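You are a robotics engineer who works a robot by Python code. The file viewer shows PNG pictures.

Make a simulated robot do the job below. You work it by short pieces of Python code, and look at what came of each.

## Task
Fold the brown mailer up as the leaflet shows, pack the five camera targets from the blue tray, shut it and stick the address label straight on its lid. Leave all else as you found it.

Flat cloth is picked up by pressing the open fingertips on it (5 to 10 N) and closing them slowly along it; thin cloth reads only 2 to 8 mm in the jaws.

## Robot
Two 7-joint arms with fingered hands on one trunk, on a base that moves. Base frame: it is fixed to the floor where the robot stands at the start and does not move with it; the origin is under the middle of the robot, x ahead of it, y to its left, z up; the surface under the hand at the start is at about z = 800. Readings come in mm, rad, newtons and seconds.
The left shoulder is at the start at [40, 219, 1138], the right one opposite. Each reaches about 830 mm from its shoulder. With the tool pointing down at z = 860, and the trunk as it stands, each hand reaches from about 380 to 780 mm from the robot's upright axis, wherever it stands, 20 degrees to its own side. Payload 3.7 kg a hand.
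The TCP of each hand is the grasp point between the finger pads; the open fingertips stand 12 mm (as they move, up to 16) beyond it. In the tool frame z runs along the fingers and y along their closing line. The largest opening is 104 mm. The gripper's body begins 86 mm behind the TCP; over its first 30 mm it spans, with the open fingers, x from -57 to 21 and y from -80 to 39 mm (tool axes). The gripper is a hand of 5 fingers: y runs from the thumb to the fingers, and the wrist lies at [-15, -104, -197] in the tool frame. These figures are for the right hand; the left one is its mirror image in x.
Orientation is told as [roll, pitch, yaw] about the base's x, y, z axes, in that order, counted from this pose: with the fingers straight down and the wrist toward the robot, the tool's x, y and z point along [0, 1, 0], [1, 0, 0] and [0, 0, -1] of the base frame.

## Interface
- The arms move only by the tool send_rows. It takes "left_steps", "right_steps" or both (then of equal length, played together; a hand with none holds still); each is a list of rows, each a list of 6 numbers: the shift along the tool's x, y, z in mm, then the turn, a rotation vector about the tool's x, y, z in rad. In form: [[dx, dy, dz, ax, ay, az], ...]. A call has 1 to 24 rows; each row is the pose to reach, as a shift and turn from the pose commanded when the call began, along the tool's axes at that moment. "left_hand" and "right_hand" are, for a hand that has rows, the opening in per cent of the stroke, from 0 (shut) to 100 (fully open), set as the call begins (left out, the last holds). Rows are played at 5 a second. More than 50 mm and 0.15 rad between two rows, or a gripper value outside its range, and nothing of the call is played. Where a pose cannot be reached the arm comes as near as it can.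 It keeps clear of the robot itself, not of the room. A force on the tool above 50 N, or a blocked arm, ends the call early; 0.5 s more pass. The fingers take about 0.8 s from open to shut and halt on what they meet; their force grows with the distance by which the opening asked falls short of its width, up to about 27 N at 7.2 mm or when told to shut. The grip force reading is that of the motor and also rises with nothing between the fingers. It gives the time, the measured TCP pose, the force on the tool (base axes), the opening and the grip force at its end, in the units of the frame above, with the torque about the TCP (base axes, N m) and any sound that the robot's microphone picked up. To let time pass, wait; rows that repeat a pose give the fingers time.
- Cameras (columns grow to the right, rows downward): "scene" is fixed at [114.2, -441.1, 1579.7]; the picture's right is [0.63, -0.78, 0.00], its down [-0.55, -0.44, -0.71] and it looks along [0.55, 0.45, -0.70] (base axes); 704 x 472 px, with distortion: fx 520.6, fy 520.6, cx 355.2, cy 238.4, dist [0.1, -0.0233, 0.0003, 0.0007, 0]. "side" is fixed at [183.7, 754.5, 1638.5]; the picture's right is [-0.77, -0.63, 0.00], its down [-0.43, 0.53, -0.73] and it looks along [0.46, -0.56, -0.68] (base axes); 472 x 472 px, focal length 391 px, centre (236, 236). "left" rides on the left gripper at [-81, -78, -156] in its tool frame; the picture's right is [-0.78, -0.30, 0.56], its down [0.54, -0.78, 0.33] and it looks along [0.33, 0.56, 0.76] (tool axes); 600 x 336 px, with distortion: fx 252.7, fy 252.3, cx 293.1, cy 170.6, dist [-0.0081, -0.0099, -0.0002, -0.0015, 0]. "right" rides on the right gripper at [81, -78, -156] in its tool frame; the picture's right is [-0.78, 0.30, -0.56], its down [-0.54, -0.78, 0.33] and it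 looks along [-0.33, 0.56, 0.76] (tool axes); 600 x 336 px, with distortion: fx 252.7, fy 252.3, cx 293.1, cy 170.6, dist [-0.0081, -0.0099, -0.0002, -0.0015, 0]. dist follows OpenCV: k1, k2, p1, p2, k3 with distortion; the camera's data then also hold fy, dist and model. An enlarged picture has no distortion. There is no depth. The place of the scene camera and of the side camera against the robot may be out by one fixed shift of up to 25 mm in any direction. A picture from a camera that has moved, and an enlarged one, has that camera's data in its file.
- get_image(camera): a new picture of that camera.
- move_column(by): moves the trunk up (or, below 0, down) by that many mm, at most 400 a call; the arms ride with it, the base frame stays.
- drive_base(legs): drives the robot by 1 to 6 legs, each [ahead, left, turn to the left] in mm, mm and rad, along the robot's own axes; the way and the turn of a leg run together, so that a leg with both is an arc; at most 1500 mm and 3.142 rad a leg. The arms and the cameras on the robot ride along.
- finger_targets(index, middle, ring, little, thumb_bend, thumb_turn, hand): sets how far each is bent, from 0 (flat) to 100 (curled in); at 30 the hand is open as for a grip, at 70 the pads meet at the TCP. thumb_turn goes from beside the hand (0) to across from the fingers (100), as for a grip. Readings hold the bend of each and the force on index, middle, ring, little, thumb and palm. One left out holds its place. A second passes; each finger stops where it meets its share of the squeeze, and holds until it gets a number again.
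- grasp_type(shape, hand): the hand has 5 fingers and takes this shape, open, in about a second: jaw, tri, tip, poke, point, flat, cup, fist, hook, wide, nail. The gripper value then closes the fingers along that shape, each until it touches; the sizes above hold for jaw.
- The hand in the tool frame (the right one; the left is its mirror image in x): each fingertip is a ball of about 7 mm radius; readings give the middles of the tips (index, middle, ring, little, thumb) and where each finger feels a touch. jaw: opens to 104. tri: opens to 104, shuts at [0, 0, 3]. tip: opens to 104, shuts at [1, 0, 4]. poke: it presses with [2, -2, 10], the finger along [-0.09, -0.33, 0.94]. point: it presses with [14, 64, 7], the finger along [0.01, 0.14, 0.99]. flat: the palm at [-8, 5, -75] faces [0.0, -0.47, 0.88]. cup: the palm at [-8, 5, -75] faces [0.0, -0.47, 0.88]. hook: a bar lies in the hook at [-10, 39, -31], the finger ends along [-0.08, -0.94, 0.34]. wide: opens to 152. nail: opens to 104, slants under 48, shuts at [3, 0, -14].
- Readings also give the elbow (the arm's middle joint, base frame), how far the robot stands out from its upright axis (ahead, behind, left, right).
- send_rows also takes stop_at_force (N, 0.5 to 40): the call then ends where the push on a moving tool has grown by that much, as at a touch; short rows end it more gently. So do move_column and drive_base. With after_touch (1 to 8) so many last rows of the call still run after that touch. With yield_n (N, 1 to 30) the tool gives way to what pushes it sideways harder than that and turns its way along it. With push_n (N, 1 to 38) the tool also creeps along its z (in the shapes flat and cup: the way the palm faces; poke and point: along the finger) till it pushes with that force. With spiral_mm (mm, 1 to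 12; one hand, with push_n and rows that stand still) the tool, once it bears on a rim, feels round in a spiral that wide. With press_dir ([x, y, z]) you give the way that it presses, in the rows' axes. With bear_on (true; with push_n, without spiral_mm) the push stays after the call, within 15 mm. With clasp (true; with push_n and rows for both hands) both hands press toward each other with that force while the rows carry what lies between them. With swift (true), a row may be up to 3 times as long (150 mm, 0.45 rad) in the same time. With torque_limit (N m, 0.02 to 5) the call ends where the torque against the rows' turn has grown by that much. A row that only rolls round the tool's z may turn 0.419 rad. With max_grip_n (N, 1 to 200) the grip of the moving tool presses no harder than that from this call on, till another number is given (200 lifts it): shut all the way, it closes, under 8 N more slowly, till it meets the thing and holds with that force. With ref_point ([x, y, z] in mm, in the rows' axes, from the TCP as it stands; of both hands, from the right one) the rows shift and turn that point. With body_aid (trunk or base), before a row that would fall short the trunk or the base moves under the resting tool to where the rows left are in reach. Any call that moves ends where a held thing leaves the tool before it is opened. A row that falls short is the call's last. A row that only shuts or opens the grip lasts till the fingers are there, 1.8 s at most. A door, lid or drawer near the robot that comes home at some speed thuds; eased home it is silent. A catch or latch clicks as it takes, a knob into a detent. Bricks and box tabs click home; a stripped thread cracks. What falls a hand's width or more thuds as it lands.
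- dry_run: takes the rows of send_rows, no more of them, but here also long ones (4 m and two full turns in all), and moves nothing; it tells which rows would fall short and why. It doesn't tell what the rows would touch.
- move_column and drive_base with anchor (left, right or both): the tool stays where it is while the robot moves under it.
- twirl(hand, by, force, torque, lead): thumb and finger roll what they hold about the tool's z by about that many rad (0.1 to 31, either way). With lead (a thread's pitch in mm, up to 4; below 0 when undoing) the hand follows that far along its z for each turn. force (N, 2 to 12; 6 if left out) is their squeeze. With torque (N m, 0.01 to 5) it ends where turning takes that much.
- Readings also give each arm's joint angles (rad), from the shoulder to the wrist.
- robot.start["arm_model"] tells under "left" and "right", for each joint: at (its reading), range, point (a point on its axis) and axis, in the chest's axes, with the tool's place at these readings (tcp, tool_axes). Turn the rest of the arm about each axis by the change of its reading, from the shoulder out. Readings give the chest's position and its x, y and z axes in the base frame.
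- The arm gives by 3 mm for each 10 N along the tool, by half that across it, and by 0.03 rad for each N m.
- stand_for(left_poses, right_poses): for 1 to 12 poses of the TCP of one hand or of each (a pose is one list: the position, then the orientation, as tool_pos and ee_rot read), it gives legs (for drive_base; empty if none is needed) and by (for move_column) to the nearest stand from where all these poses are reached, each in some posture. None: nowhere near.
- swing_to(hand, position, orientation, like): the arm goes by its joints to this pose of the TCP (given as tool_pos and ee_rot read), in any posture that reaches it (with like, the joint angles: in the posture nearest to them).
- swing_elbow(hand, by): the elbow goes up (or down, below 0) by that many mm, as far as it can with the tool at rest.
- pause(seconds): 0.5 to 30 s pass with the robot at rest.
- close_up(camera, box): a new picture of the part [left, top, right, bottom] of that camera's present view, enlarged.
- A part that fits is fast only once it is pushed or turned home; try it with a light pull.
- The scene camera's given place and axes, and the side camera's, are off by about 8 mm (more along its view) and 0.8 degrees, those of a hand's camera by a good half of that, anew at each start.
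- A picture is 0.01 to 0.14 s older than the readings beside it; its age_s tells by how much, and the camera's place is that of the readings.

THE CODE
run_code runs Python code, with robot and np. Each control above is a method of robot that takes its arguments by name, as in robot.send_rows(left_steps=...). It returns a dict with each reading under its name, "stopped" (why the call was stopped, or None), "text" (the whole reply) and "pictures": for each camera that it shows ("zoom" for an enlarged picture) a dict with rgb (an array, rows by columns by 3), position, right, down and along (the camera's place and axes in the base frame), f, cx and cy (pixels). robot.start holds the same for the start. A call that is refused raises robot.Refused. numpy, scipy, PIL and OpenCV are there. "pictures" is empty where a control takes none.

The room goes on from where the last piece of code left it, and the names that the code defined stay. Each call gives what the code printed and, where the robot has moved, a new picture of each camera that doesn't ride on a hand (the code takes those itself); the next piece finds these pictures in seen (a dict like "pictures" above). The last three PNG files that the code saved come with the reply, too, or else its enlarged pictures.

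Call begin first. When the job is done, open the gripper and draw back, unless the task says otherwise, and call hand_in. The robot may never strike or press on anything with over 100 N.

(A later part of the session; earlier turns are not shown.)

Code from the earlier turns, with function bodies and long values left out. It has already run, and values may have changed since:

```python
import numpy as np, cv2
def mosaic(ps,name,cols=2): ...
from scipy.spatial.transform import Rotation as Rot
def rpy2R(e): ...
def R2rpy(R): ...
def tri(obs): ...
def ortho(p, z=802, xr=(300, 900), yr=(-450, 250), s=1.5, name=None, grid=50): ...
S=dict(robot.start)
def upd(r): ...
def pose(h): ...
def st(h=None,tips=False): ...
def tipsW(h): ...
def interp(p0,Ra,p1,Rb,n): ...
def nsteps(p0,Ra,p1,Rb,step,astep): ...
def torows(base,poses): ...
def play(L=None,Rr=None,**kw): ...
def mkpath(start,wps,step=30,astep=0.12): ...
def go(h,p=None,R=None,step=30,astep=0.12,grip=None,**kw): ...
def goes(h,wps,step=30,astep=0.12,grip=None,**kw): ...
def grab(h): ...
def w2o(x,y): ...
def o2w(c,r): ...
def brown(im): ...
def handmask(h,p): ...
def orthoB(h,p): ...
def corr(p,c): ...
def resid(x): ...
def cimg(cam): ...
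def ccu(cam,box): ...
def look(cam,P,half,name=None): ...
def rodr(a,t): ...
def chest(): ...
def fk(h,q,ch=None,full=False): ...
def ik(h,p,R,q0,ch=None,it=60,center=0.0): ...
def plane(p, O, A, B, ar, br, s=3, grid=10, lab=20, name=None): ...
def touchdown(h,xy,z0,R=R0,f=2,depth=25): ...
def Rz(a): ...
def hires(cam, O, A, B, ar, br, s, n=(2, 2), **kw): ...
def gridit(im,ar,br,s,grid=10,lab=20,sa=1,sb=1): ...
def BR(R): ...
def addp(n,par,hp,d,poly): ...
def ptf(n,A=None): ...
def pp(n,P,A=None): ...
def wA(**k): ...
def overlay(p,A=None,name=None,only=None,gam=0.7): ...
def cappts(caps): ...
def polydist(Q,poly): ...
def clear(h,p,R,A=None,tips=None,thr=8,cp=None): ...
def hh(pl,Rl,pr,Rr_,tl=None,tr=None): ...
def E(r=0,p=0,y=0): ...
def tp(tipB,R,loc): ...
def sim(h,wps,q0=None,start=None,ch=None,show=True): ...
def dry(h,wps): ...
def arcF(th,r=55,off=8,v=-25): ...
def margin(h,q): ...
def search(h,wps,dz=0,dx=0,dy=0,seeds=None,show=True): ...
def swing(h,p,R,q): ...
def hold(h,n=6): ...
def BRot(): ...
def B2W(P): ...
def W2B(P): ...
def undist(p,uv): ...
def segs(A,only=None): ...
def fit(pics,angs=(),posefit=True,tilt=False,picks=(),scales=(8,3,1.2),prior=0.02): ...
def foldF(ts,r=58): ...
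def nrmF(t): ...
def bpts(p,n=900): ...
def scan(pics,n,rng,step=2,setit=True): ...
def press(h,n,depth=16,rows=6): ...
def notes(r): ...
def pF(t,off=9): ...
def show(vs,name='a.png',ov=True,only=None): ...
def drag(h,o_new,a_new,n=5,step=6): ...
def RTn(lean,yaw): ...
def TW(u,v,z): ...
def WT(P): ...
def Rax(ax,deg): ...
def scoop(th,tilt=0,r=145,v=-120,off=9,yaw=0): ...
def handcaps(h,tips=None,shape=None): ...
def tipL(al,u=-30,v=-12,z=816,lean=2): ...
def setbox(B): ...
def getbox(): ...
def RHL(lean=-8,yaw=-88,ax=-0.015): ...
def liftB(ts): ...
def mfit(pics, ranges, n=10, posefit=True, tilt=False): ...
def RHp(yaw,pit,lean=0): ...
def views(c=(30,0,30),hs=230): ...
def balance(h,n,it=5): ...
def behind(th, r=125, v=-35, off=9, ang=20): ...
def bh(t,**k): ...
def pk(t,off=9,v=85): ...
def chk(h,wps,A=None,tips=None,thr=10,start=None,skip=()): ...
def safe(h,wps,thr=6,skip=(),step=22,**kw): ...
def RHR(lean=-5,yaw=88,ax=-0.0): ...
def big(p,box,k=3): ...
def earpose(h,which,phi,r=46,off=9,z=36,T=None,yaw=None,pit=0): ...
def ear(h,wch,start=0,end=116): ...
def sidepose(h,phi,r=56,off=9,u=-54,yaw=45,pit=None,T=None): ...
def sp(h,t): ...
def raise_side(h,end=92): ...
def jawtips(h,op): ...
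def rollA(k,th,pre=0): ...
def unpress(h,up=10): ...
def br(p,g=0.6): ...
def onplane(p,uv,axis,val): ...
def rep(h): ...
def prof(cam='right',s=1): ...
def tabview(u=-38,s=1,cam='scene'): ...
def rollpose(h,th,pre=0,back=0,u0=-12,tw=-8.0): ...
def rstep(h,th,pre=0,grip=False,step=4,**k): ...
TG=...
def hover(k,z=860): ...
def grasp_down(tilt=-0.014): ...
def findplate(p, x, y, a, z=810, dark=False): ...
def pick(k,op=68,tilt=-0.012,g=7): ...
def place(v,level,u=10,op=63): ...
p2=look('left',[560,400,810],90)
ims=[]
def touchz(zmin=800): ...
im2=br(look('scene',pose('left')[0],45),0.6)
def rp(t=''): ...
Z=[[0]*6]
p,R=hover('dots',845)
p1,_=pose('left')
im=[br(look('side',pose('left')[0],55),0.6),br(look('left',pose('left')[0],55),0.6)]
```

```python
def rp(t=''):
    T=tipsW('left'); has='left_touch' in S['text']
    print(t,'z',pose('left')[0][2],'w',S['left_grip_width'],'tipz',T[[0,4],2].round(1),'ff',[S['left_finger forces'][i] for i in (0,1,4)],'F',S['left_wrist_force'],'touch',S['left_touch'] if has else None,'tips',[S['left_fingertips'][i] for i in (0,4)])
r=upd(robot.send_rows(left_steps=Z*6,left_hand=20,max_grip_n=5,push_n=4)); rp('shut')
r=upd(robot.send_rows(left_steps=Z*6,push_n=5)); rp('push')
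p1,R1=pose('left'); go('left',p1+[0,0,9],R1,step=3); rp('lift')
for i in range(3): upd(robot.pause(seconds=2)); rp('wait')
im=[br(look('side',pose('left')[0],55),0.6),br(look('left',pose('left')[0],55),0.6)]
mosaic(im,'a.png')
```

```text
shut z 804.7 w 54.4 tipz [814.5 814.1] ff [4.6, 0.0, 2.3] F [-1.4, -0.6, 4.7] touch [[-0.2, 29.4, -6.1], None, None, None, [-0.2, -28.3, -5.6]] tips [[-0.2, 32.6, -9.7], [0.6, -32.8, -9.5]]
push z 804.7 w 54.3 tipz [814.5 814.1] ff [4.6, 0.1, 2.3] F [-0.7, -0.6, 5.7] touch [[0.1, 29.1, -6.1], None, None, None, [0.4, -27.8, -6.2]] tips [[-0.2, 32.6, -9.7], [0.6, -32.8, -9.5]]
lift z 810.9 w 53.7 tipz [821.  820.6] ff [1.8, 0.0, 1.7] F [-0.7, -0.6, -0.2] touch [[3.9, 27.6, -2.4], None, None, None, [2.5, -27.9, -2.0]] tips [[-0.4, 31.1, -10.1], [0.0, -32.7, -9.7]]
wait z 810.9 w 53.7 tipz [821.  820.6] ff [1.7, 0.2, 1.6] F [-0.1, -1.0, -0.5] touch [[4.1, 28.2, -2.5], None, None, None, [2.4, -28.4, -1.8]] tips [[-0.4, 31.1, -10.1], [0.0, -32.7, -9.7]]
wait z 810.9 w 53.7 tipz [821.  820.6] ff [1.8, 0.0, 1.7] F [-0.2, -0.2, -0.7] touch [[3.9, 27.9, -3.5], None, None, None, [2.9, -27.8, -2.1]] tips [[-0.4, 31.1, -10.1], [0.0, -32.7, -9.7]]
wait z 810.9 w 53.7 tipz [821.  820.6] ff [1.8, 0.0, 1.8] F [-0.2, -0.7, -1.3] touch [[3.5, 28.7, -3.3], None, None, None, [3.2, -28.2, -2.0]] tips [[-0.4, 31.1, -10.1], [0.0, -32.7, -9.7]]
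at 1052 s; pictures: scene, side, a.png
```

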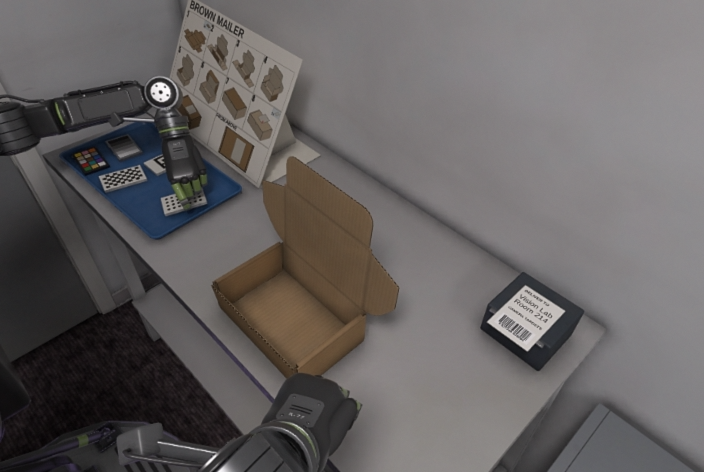

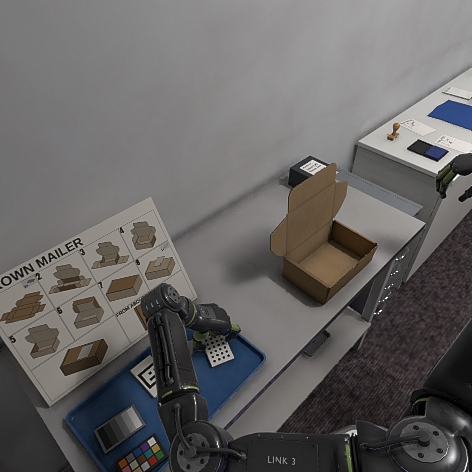

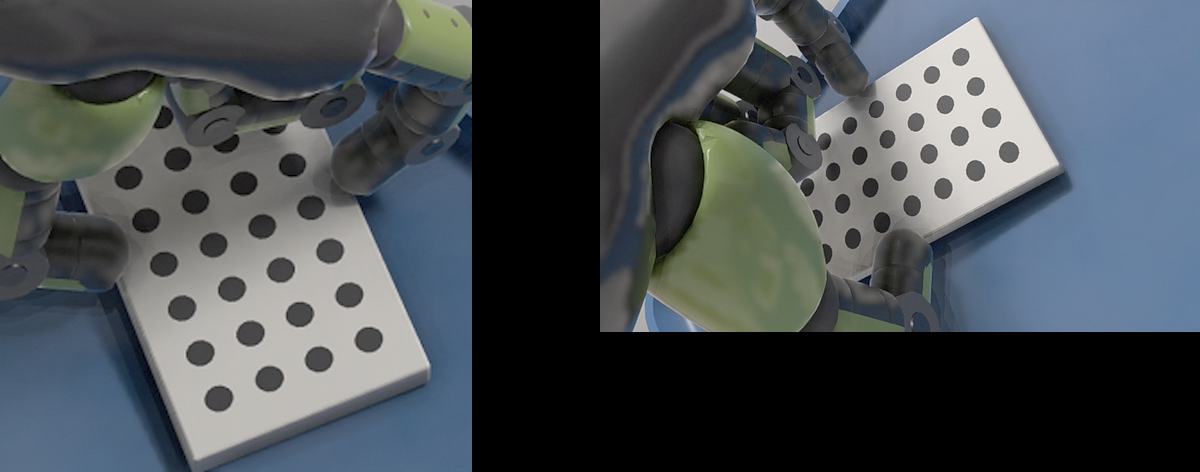

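```python
p1,R1=pose('left'); go('left',p1-[0,0,10],R1,step=1.5,stop_at_force=2); 
r=upd(robot.send_rows(left_steps=Z*6,push_n=6)); rp('push')
r=upd(robot.send_rows(left_steps=Z*6,left_hand=15,max_grip_n=14,push_n=6)); rp('shut')
ref0=cimg('left')
p1,R1=pose('left'); go('left',p1+[0,0,12],R1,step=3); rp('lift')
box=[250,20,500,160]
a0=ccu('left',[130,40,500,247])
p1,R1=pose('left')
for i in range(2):
    r=goes('left',[(p1+[0,35,0],R1),(p1,R1),(p1+[25,20,0],R1),(p1,R1)],step=18); rp('shake')
    if r['stopped']: break
upd(robot.pause(seconds=4)); rp('wait')
a1=ccu('left',[130,40,500,247])
mosaic([br(a0,0.6),br(a1,0.6),br(look('side',pose('left')[0],55),0.6),br(look('scene',pose('left')[0],45),0.6)],'a.png')
```

```text
STOPPED stopped in row 6 (left hand): the force on the tool changed by as much as was asked; the commanded pose now lies on the row's line, as far along as the tool got
push z 804.3 w 53.0 tipz [814.3 815.4] ff [2.7, 0.0, 5.4] F [1.2, 0.5, 6.2] touch [[3.2, 27.6, -3.6], None, None, None, [1.8, -28.4, -3.7]] tips [[-0.4, 31.1, -10.1], [-1.5, -32.7, -11.0]]
shut z 804.2 w 52.8 tipz [814.2 815.3] ff [2.6, 0.0, 6.0] F [1.6, 1.4, 6.8] touch [[2.8, 28.4, -4.1], None, None, None, [1.1, -28.0, -4.1]] tips [[-0.4, 31.1, -10.1], [-1.6, -33.1, -11.0]]
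lift z 814.1 w 52.7 tipz [824.7 824.3] ff [5.6, 0.0, 5.7] F [0.6, 0.7, 0.6] touch [[3.8, 26.5, -4.0], None, None, None, [3.3, -29.0, -1.4]] tips [[-0.8, 29.4, -10.7], [-1.4, -32.4, -10.1]]
shake z 815.2 w 52.9 tipz [824.5 825.2] ff [9.6, 0.0, 9.6] F [-0.7, -0.6, 0.0] touch [[3.8, 28.3, -4.9], None, None, None, [2.5, -28.6, -0.1]] tips [[-0.6, 31.6, -9.4], [-0.2, -31.5, -9.9]]
shake z 813.0 w 52.9 tipz [823.7 822.4] ff [9.4, 0.0, 9.2] F [0.0, 0.5, -0.6] touch [[2.7, 27.4, -4.5], None, None, None, [1.0, -27.8, -2.5]] tips [[-0.9, 30.9, -10.8], [-2.6, -31.9, -9.3]]
wait z 812.8 w 52.9 tipz [823.6 822.4] ff [10.0, 0.0, 9.9] F [-0.2, 0.4, 0.0] touch [[4.3, 28.3, -4.1], None, None, None, [2.8, -28.3, -1.7]] tips [[-0.9, 30.9, -10.8], [-0.7, -31.4, -9.6]]
at 1066 s; pictures: scene, side, a.png
```

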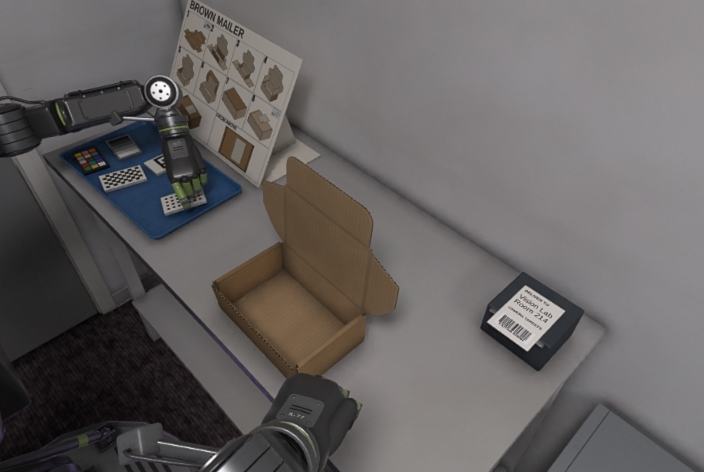

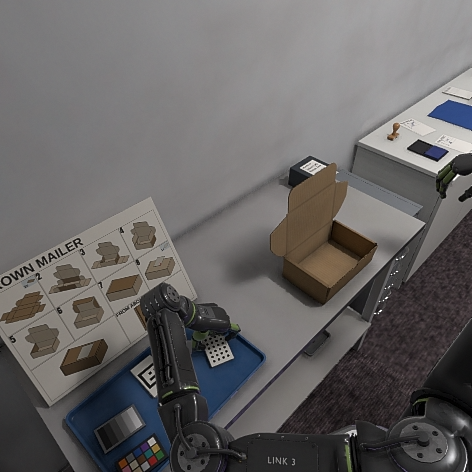

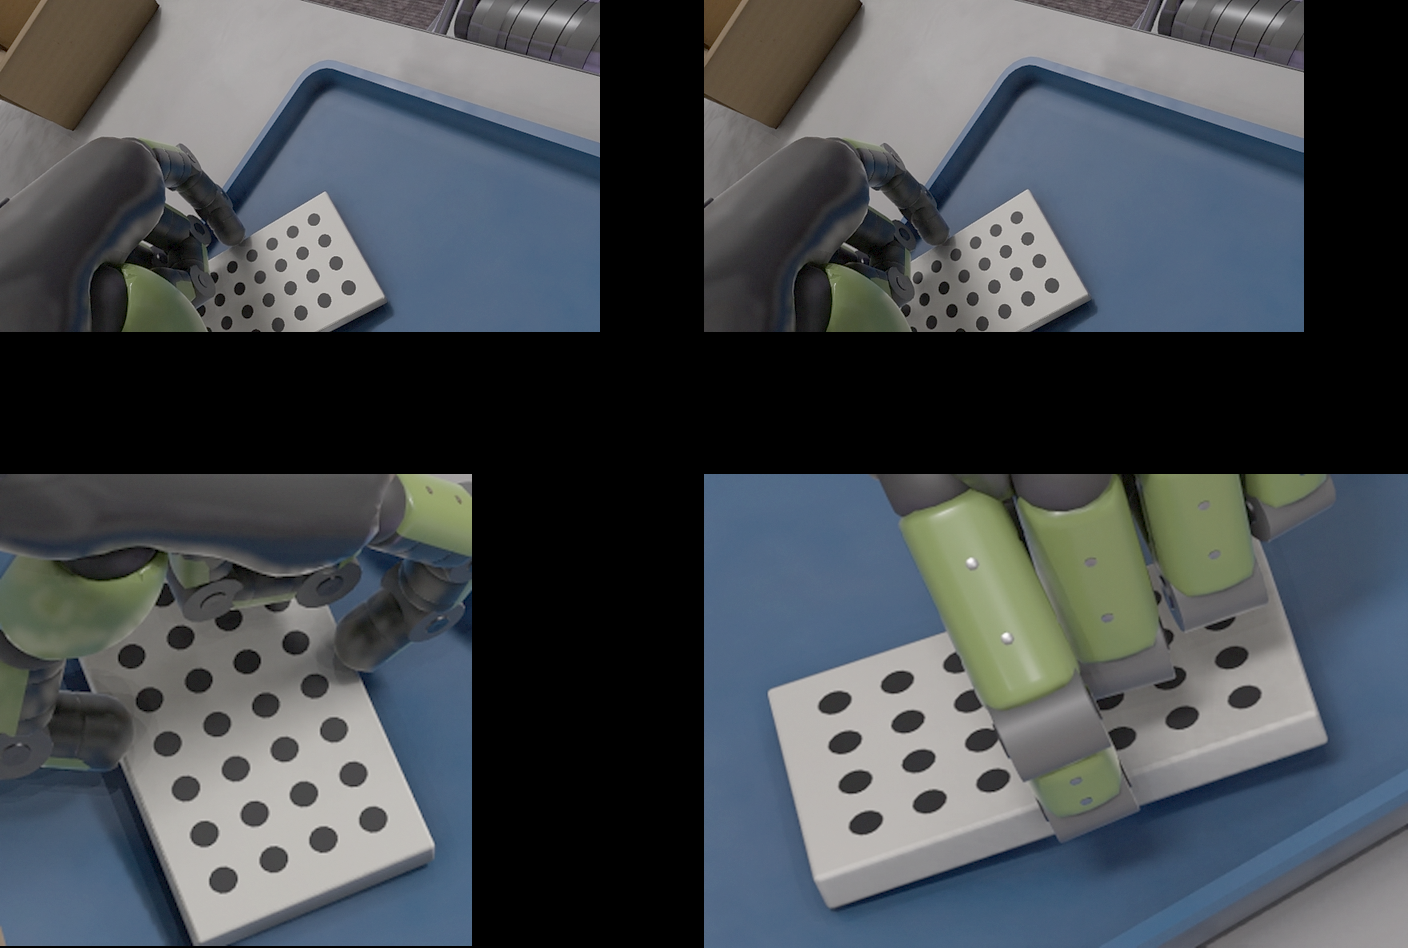

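```python
def held():
    f=S['left_finger forces']; return 50<S['left_grip_width']<57 and f[0]>3 and f[4]>3
def place(v,level,u=10):
    p,R=pose('left'); Rb=E(0,0,-90)
    go('left',np.r_[p[:2],842],R,step=8)
    if not held(): rp('LOST'); return None
    wps=[(B2W([-5,225,45]),Rb),(B2W([-5,205,102]),Rb),(B2W([u-4,v,102]),Rb),(B2W([u,v,70]),Rb),(B2W([u,v,16+8*level]),Rb)]
    c=chk('left',wps,thr=6); d=dry('left',wps); print(c,d); assert d.startswith('every') and min(c.values())>2
    r=goes('left',wps[:1],step=20,astep=0.08)
    if r['stopped'] or not held(): rp('LOST'); return None
    r=goes('left',wps[1:3],step=20,astep=0.08)
    if r['stopped'] or not held(): rp('LOST'); return None
    go('left',*wps[2])
    r=goes('left',wps[3:],step=10,stop_at_force=4)
    if r['stopped']: rp('early'); return None
    go('left',*wps[-1])
    r=go('left',B2W([u,v,-3+8*level]),Rb,step=1.5,stop_at_force=2); print('set at',W2B(pose('left')[0]).round(1),S['left_wrist_force'])
    if W2B(pose('left')[0])[2]>8+8*level: rp('high'); return None
    r=upd(robot.send_rows(left_steps=[[0,0,-1,0,0,0]]*4,left_hand=57)); rp('open')
    p,R=pose('left'); go('left',p+[0,0,16],R,step=4); goes('left',[(B2W([u-2,v,75]),Rb),(B2W([u-8,v,120]),Rb)],step=15)
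    im=br(look('left',B2W([u,0,10]),85),0.65)
    goes('left',[(B2W([-10,280,125]),Rb)],step=35)
    return im
im=place(-44,0)
if im is not None: mosaic([im],'a.png')
```

```text
STOPPED stopped in row 4 (left hand): the held thing left the tool; the commanded pose is now the measured one
LOST z 841.9 w 22.0 tipz [855.7 855.9] ff [0.1, 0.0, 0.0] F [0.0, -0.7, 0.3] touch None tips [[-3.2, 15.3, -13.8], [-2.6, -20.3, -14.0]]
at 1068 s; pictures: scene, side
```

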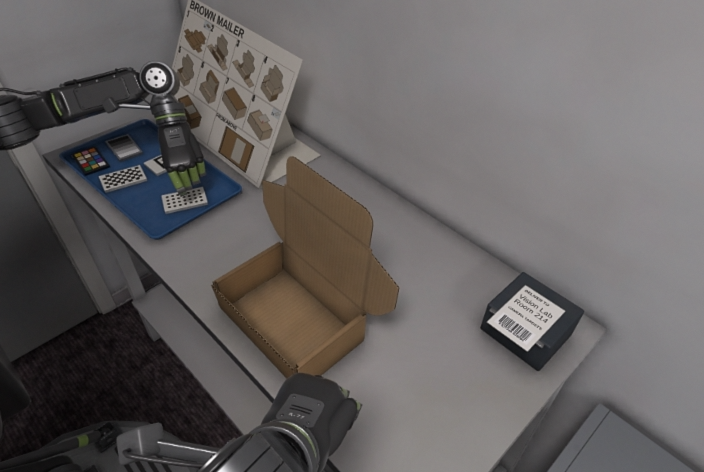

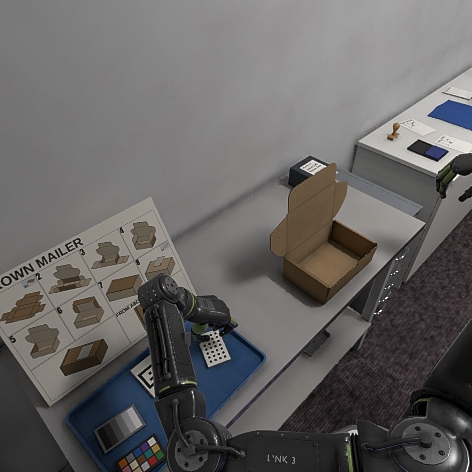

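```python
upd(robot.grasp_type(shape='tri',hand='left'))
p,R=pose('left'); go('left',np.r_[p[:2],890],R,step=15); upd(robot.pause(seconds=0.5))
q=look('left',[553,395,811],80); f=findplate(q,555,396,-119,z=811); print(f)
x,y,a=f[0]; TG['dots']=(x,y,a+90)
p,R=hover('dots',850); print(p,dry('left',[(p,R)]))
go('left',p,R,step=15); go('left',p,R)
upd(robot.send_rows(left_steps=Z*4,left_hand=98)); rp('open'); print(S['left_fingertips'])
go('left',p-[0,0,22],R,step=8); go('left',p-[0,0,22],R)
mosaic([br(q,0.7),br(look('left',[x,y,811],80),0.6),br(look('side',[x,y,820],80),0.6),br(look('scene',[x,y,820],60),0.6)],'a.png')
```

```text
((np.float64(558.2), np.float64(400.2), np.float64(-119.0)), 9978)
[558.79249799 400.18599537 850.        ] every row is in reach
open z 848.4 w 94.5 tipz [845.1 846.2] ff [0.0, 0.0, 0.0] F [-0.1, -0.3, 0.0] touch None tips [[-8.0, 57.3, 3.4], [0.3, -58.5, 2.1]]
[[-8.0, 57.3, 3.4], [9.1, 57.9, 3.8], [25.1, -6.6, -55.3], [35.1, -7.7, -61.6], [0.3, -58.5, 2.1]]
at 1078 s; pictures: scene, side, a.png
```

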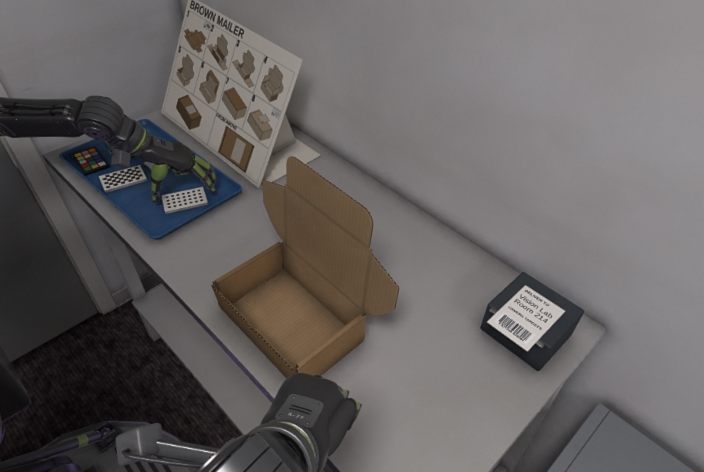

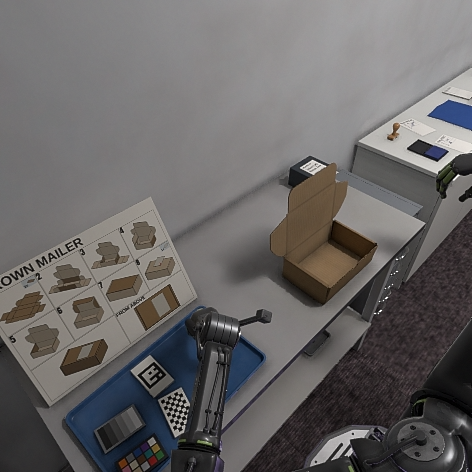

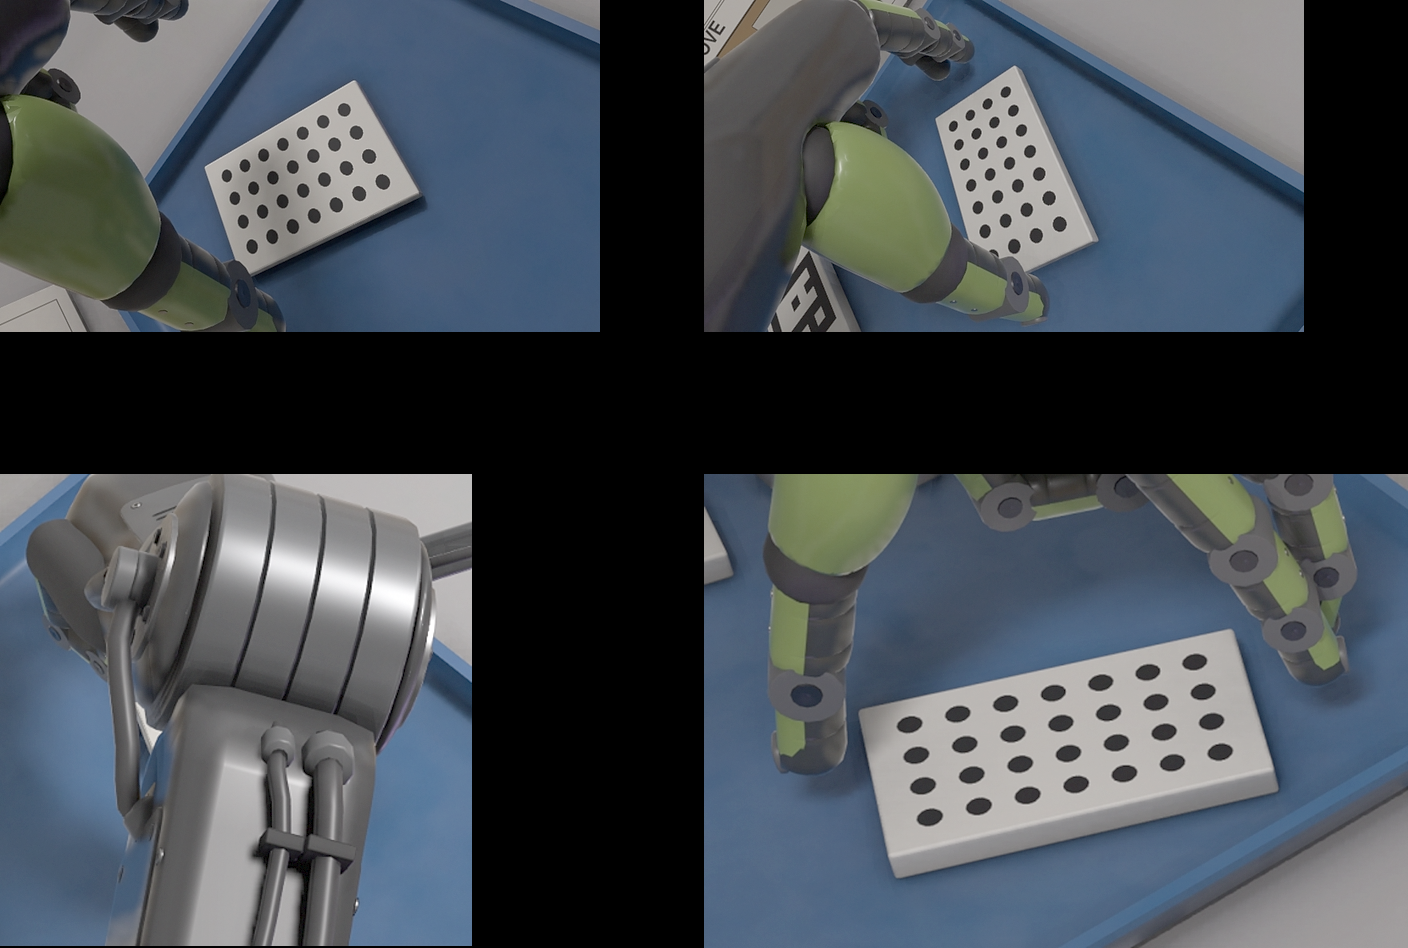

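```python
def rp(t=''):
    T=tipsW('left'); has='left_touch' in S['text']; p,R=pose('left')
    tc=[None if c is None else (np.array(c)-S['left_fingertips'][i]).round(1).tolist() for i,c in enumerate(S['left_touch'][:5]) if i in (0,1,4)] if has else None
    print(t,'z',p[2],'w',S['left_grip_width'],'tipz',T[[0,1,4],2].round(1),'ff',[S['left_finger forces'][i] for i in (0,1,4)],'F',S['left_wrist_force'],'rel touch',tc,'tips',[S['left_fingertips'][i] for i in (0,1,4)])
p,R=pose('left'); _,R=hover('dots',850); R=R@Rot.from_rotvec([-0.012,0,0]).as_matrix()
go('left',np.r_[p[:2],806],R,step=1.5,stop_at_force=1.5); rp('down')
upd(robot.send_rows(left_steps=Z*5,push_n=6)); rp('push')
r=upd(robot.send_rows(left_steps=Z*7,left_hand=70,max_grip_n=5,push_n=6)); rp('shut')
upd(robot.send_rows(left_steps=Z*5,push_n=10)); rp('push')
mosaic([br(look('left',[x,y,811],80),0.6),br(look('scene',[x,y,820],55),0.6)],'a.png')
```

```text
STOPPED stopped in row 12 (left hand): the force on the tool changed by as much as was asked; the commanded pose now lies on the row's line, as far along as the tool got
down z 813.3 w 94.7 tipz [810.3 810.  810.7] ff [0.0, 1.6, 0.0] F [0.1, -0.4, 1.7] rel touch [None, [1.4, 2.5, 8.1], None] tips [[-8.0, 57.3, 3.4], [9.1, 57.9, 3.8], [0.3, -58.5, 2.1]]
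push z 814.0 w 94.4 tipz [811.6 811.2 810.9] ff [0.0, 4.9, 0.1] F [-0.6, -0.7, 4.2] rel touch [None, [1.9, 2.3, 9.0], None] tips [[-8.0, 57.3, 3.4], [9.1, 57.9, 3.8], [0.3, -58.5, 2.1]]
shut z 814.2 w 83.6 tipz [811.3 812.1 810.5] ff [4.1, 6.7, 6.9] F [1.0, 0.5, 6.6] rel touch [[-1.1, -5.1, -0.5], [1.1, 0.7, 7.9], [-1.3, 2.2, 1.4]] tips [[-8.1, 50.0, 3.7], [9.5, 49.7, 2.9], [0.2, -50.5, 2.9]]
push z 813.7 w 82.9 tipz [810.8 811.7 810.3] ff [3.4, 8.4, 8.5] F [0.9, -0.5, 9.2] rel touch [[-0.9, -4.9, -0.1], [2.5, -0.2, 7.3], [-1.7, 1.0, 3.0]] tips [[-8.8, 49.1, 3.8], [9.5, 49.7, 2.9], [-0.3, -51.5, 2.5]]
at 1087 s; pictures: scene, side, a.png
```

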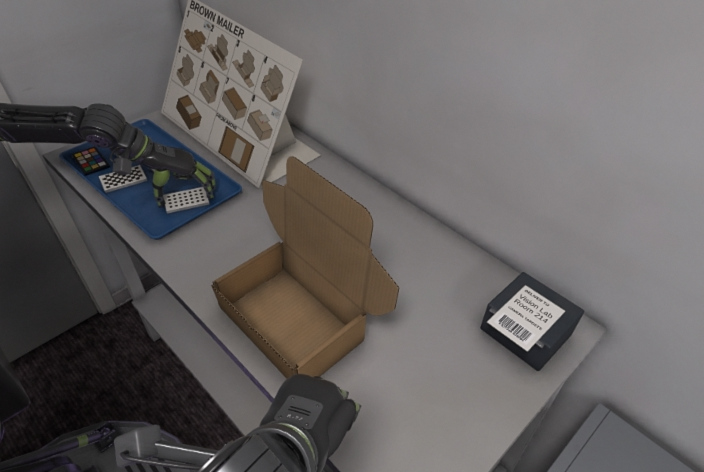

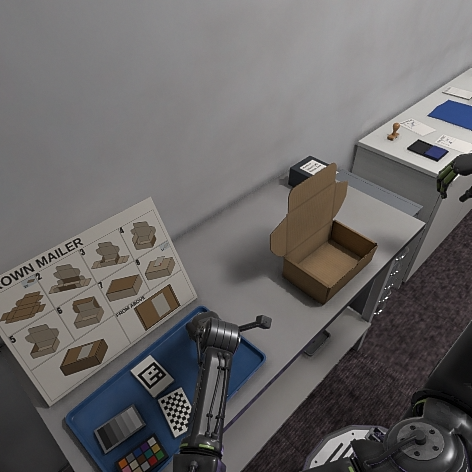

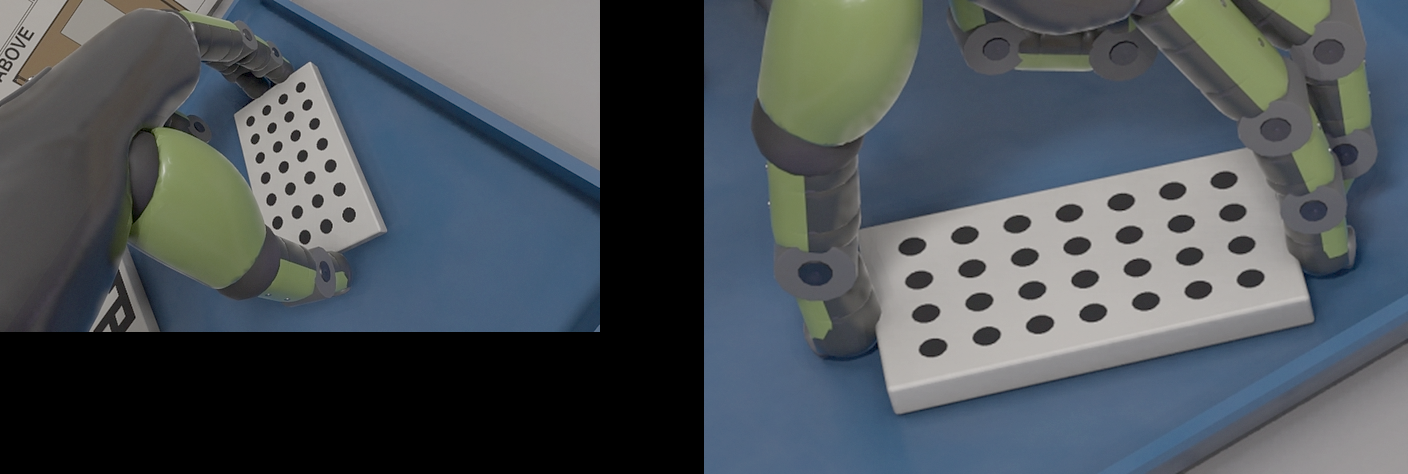

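```python
p1,R1=pose('left'); go('left',p1+[0,0,10],R1,step=3); rp('lift')
a0=ccu('left',[180,80,480,248])
p1,R1=pose('left')
for i in range(5):
    r=goes('left',[(p1+[0,30,0],R1),(p1,R1),(p1+[0,15,8],R1),(p1,R1)],step=15); rp('shake %.1f'%S['time_s'])
    if r['stopped']: break
a1=ccu('left',[180,80,480,248])
mosaic([br(a0,0.6),br(a1,0.6),br(look('scene',pose('left')[0],55),0.6)],'a.png')
```

```text
lift z 816.9 w 82.9 tipz [813.3 813.8 814.4] ff [3.7, 2.5, 6.1] F [-0.4, -0.2, -0.7] rel touch [[0.0, -5.5, -0.9], [-0.4, -6.6, 0.5], [-0.5, 4.8, -0.6]] tips [[-8.8, 49.1, 3.8], [9.1, 50.4, 3.2], [-0.1, -50.3, 2.3]]
shake 1089.9 z 816.6 w 82.9 tipz [813.  813.5 814.1] ff [3.7, 2.4, 6.2] F [0.0, 0.9, -0.3] rel touch [[0.7, -5.1, -1.8], [0.3, -6.3, 0.8], [0.3, 4.6, -0.2]] tips [[-8.8, 49.1, 3.8], [9.1, 50.4, 3.2], [-0.1, -50.3, 2.3]]
shake 1092.7 z 817.8 w 83.5 tipz [814.2 814.7 815.1] ff [3.7, 2.5, 6.2] F [0.8, 0.3, -0.6] rel touch [[0.5, -5.7, -0.6], [-0.1, -6.8, 1.7], [0.6, 4.7, -0.4]] tips [[-8.8, 49.1, 3.8], [9.1, 50.4, 3.2], [-0.1, -50.5, 2.5]]
shake 1095.0 z 814.8 w 85.6 tipz [811.2 811.7 812.1] ff [3.7, 2.7, 6.5] F [0.1, 0.0, -0.8] rel touch [[0.4, -5.4, -1.6], [-0.1, -6.4, 0.7], [-0.1, 5.6, 0.4]] tips [[-9.3, 50.1, 3.9], [9.1, 50.4, 3.2], [-0.1, -50.5, 2.5]]
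shake 1097.1 z 817.4 w 85.6 tipz [813.7 814.3 814.7] ff [3.7, 2.7, 6.4] F [0.7, 0.5, -0.4] rel touch [[0.6, -5.3, -0.8], [-0.3, -6.0, 0.7], [0.5, 5.7, 1.1]] tips [[-9.3, 50.1, 3.9], [9.1, 50.4, 3.2], [-0.1, -50.5, 2.5]]
shake 1099.4 z 816.5 w 85.6 tipz [812.7 813.4 813.9] ff [3.7, 2.7, 6.5] F [-0.3, 0.4, -1.1] rel touch [[0.7, -4.8, -0.3], [0.3, -6.2, 0.4], [-0.7, 5.3, -0.1]] tips [[-9.3, 50.1, 3.9], [9.1, 50.4, 3.2], [-0.1, -50.5, 2.5]]
at 1099 s; pictures: scene, side, a.png
```

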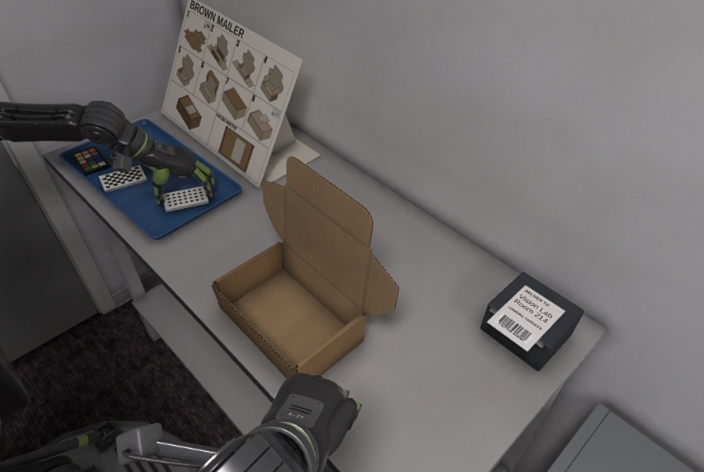

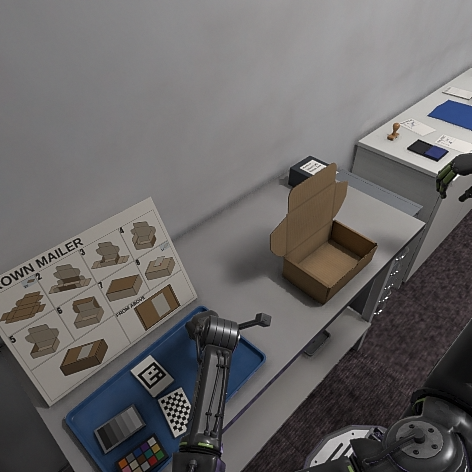

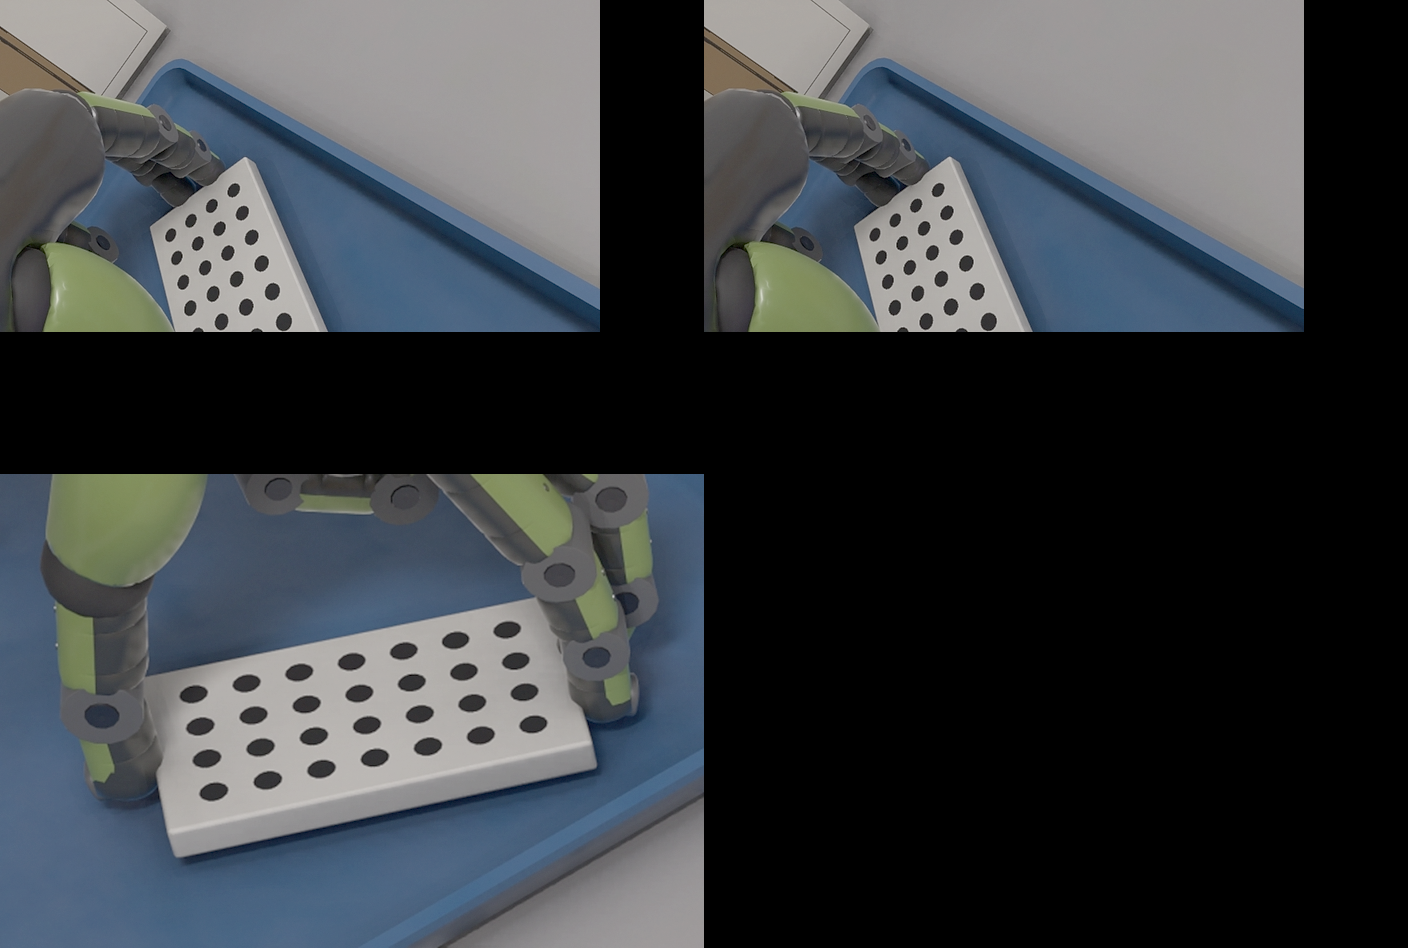

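```python
def held():
    f=S['left_finger forces']; return 78<S['left_grip_width']<92 and f[0]+f[1]>3 and f[4]>3
def depth():
    return [round(S['left_touch'][i][2]-S['left_fingertips'][i][2],1) for i in (0,1,4) if S['left_touch'][i] is not None]
def place(level,u=0,v=0):
    p,R=pose('left'); Rb=E(0,0,-90)@Rot.from_rotvec([-0.01,0,0]).as_matrix()
    zb=13.5+8.2*level
    wps=[(np.r_[p[:2],853],R),(B2W([-5,235,52]),Rb),(B2W([-5,215,108]),Rb),(B2W([u-4,v,108]),Rb),(B2W([u,v,85]),Rb),(B2W([u,v,zb+10]),Rb)]
    c=chk('left',wps,thr=6); d=dry('left',wps); print(c,d); assert d.startswith('every') and min(c.values())>2
    r=goes('left',wps[:1],step=10)
    r=goes('left',wps[1:2],step=22,astep=0.1); print(depth())
    if r['stopped'] or not held() or np.mean(depth())>1.8: rp('STOP'); return None
    r=goes('left',wps[2:4],step=22,astep=0.1); print(depth())
    if r['stopped'] or not held(): rp('LOST'); return None
    r=goes('left',wps[4:],step=14)
    if r['stopped']: rp('early'); return None
    go('left',*wps[-1])
    r=go('left',B2W([u,v,zb-6]),Rb,step=1.5,stop_at_force=2); print('set at',W2B(pose('left')[0]).round(1),S['left_wrist_force'])
    if W2B(pose('left')[0])[2]>zb+5: rp('high'); return None
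    r=upd(robot.send_rows(left_steps=Z*4,left_hand=95)); print(notes(r))
    p,R=pose('left'); go('left',p+[0,0,16],R,step=4); goes('left',[(B2W([u-2,v,90]),Rb),(B2W([u-8,v,125]),Rb)],step=15)
    im=br(look('left',B2W([u,0,10]),85),0.65)
    goes('left',[(B2W([-10,280,125]),Rb)],step=35)
    return im
p1,R1=pose('left'); go('left',p1+[0,0,18],R1,step=6); rp('up')
upd(robot.pause(seconds=4)); rp('wait')
if held() and np.mean(depth())<1.3:
    im=place(0)
    if im is not None: mosaic([im],'a.png')
```

```text
up z 836.1 w 85.6 tipz [832.3 833.  833.5] ff [3.8, 2.6, 6.6] F [-0.4, 0.5, -0.6] rel touch [[-0.2, -5.4, -1.4], [0.1, -6.3, 0.9], [0.0, 4.7, 0.4]] tips [[-9.3, 50.1, 3.9], [9.1, 50.4, 3.2], [-0.1, -50.5, 2.5]]
wait z 836.1 w 85.6 tipz [832.3 833.  833.5] ff [3.7, 2.7, 6.5] F [1.6, 0.4, -0.9] rel touch [[-0.1, -4.9, -1.1], [-0.3, -6.1, 0.3], [0.2, 5.0, 0.8]] tips [[-9.3, 50.1, 3.9], [9.1, 50.4, 3.2], [-0.1, -50.5, 2.5]]
{'hands': 235} every row is in reach
[-0.3, 1.5, 0.3]
[-0.4, 1.7, -0.8]
  STOPPED stopped in row 9 (left hand): the force on the tool changed by as much as was asked; the commanded pose now lies on the row's line, as far along as the tool got
set at [-0.6 -1.1 14. ] [0.2, 0.0, 0.0]
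at 1124 s; pictures: scene, side, a.png
```

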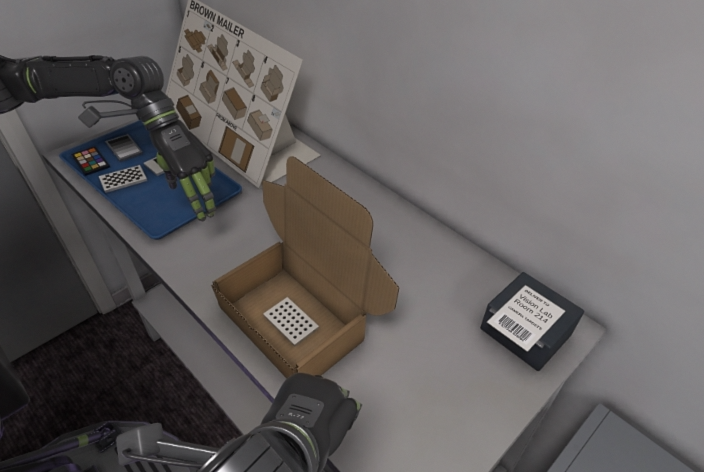

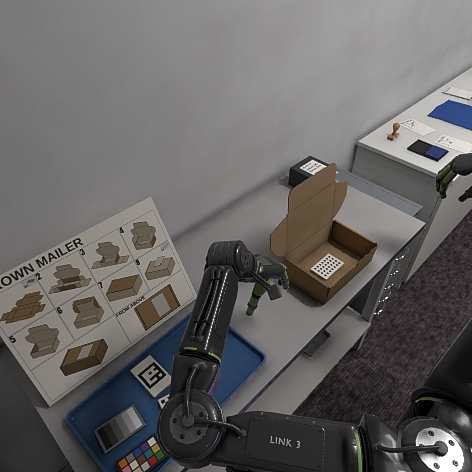

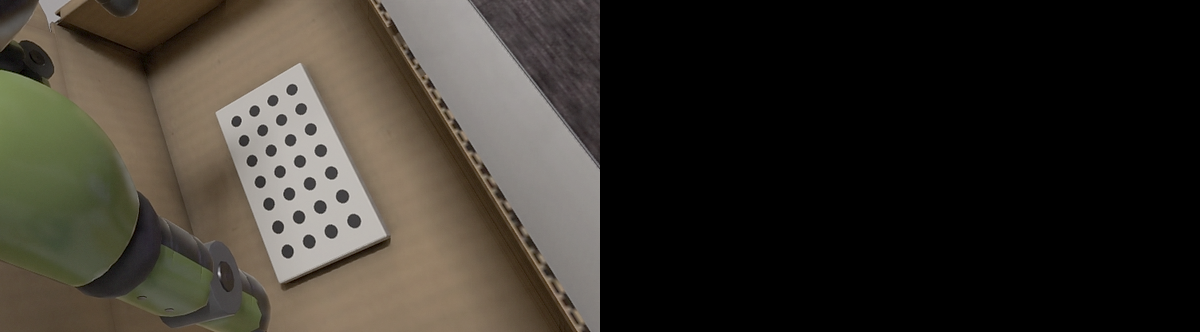

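```python
Rv=rpy2R([0,0,np.radians(-100)])
wps=[(np.array([570,500,930.]),Rv)]
print(dry('left',wps)); goes('left',wps,step=30); upd(robot.pause(seconds=0.5))
q=look('left',[555,610,811],150)
im=plane(q,[0,0,811],[1,0,0],[0,1,0],(420,720),(480,780),s=3,grid=20)
im2=plane(q,[0,0,820],[1,0,0],[0,1,0],(420,720),(480,780),s=2,grid=20)
mosaic([br(im,0.7),br(q,0.7)],'a.png')
for k in ['chk','aru']:
    x,y,a=TG[k]; print(k,findplate(look('left',[x,y,811],75),x,y,a,z=811))
```

```text
every row is in reach
chk ((np.float64(513.5), np.float64(561.0), np.float64(-110.6)), 10702)
aru ((np.float64(616.9), np.float64(541.5), np.float64(-94.5)), 6243)
at 1129 s; pictures: scene, side, a.png
```

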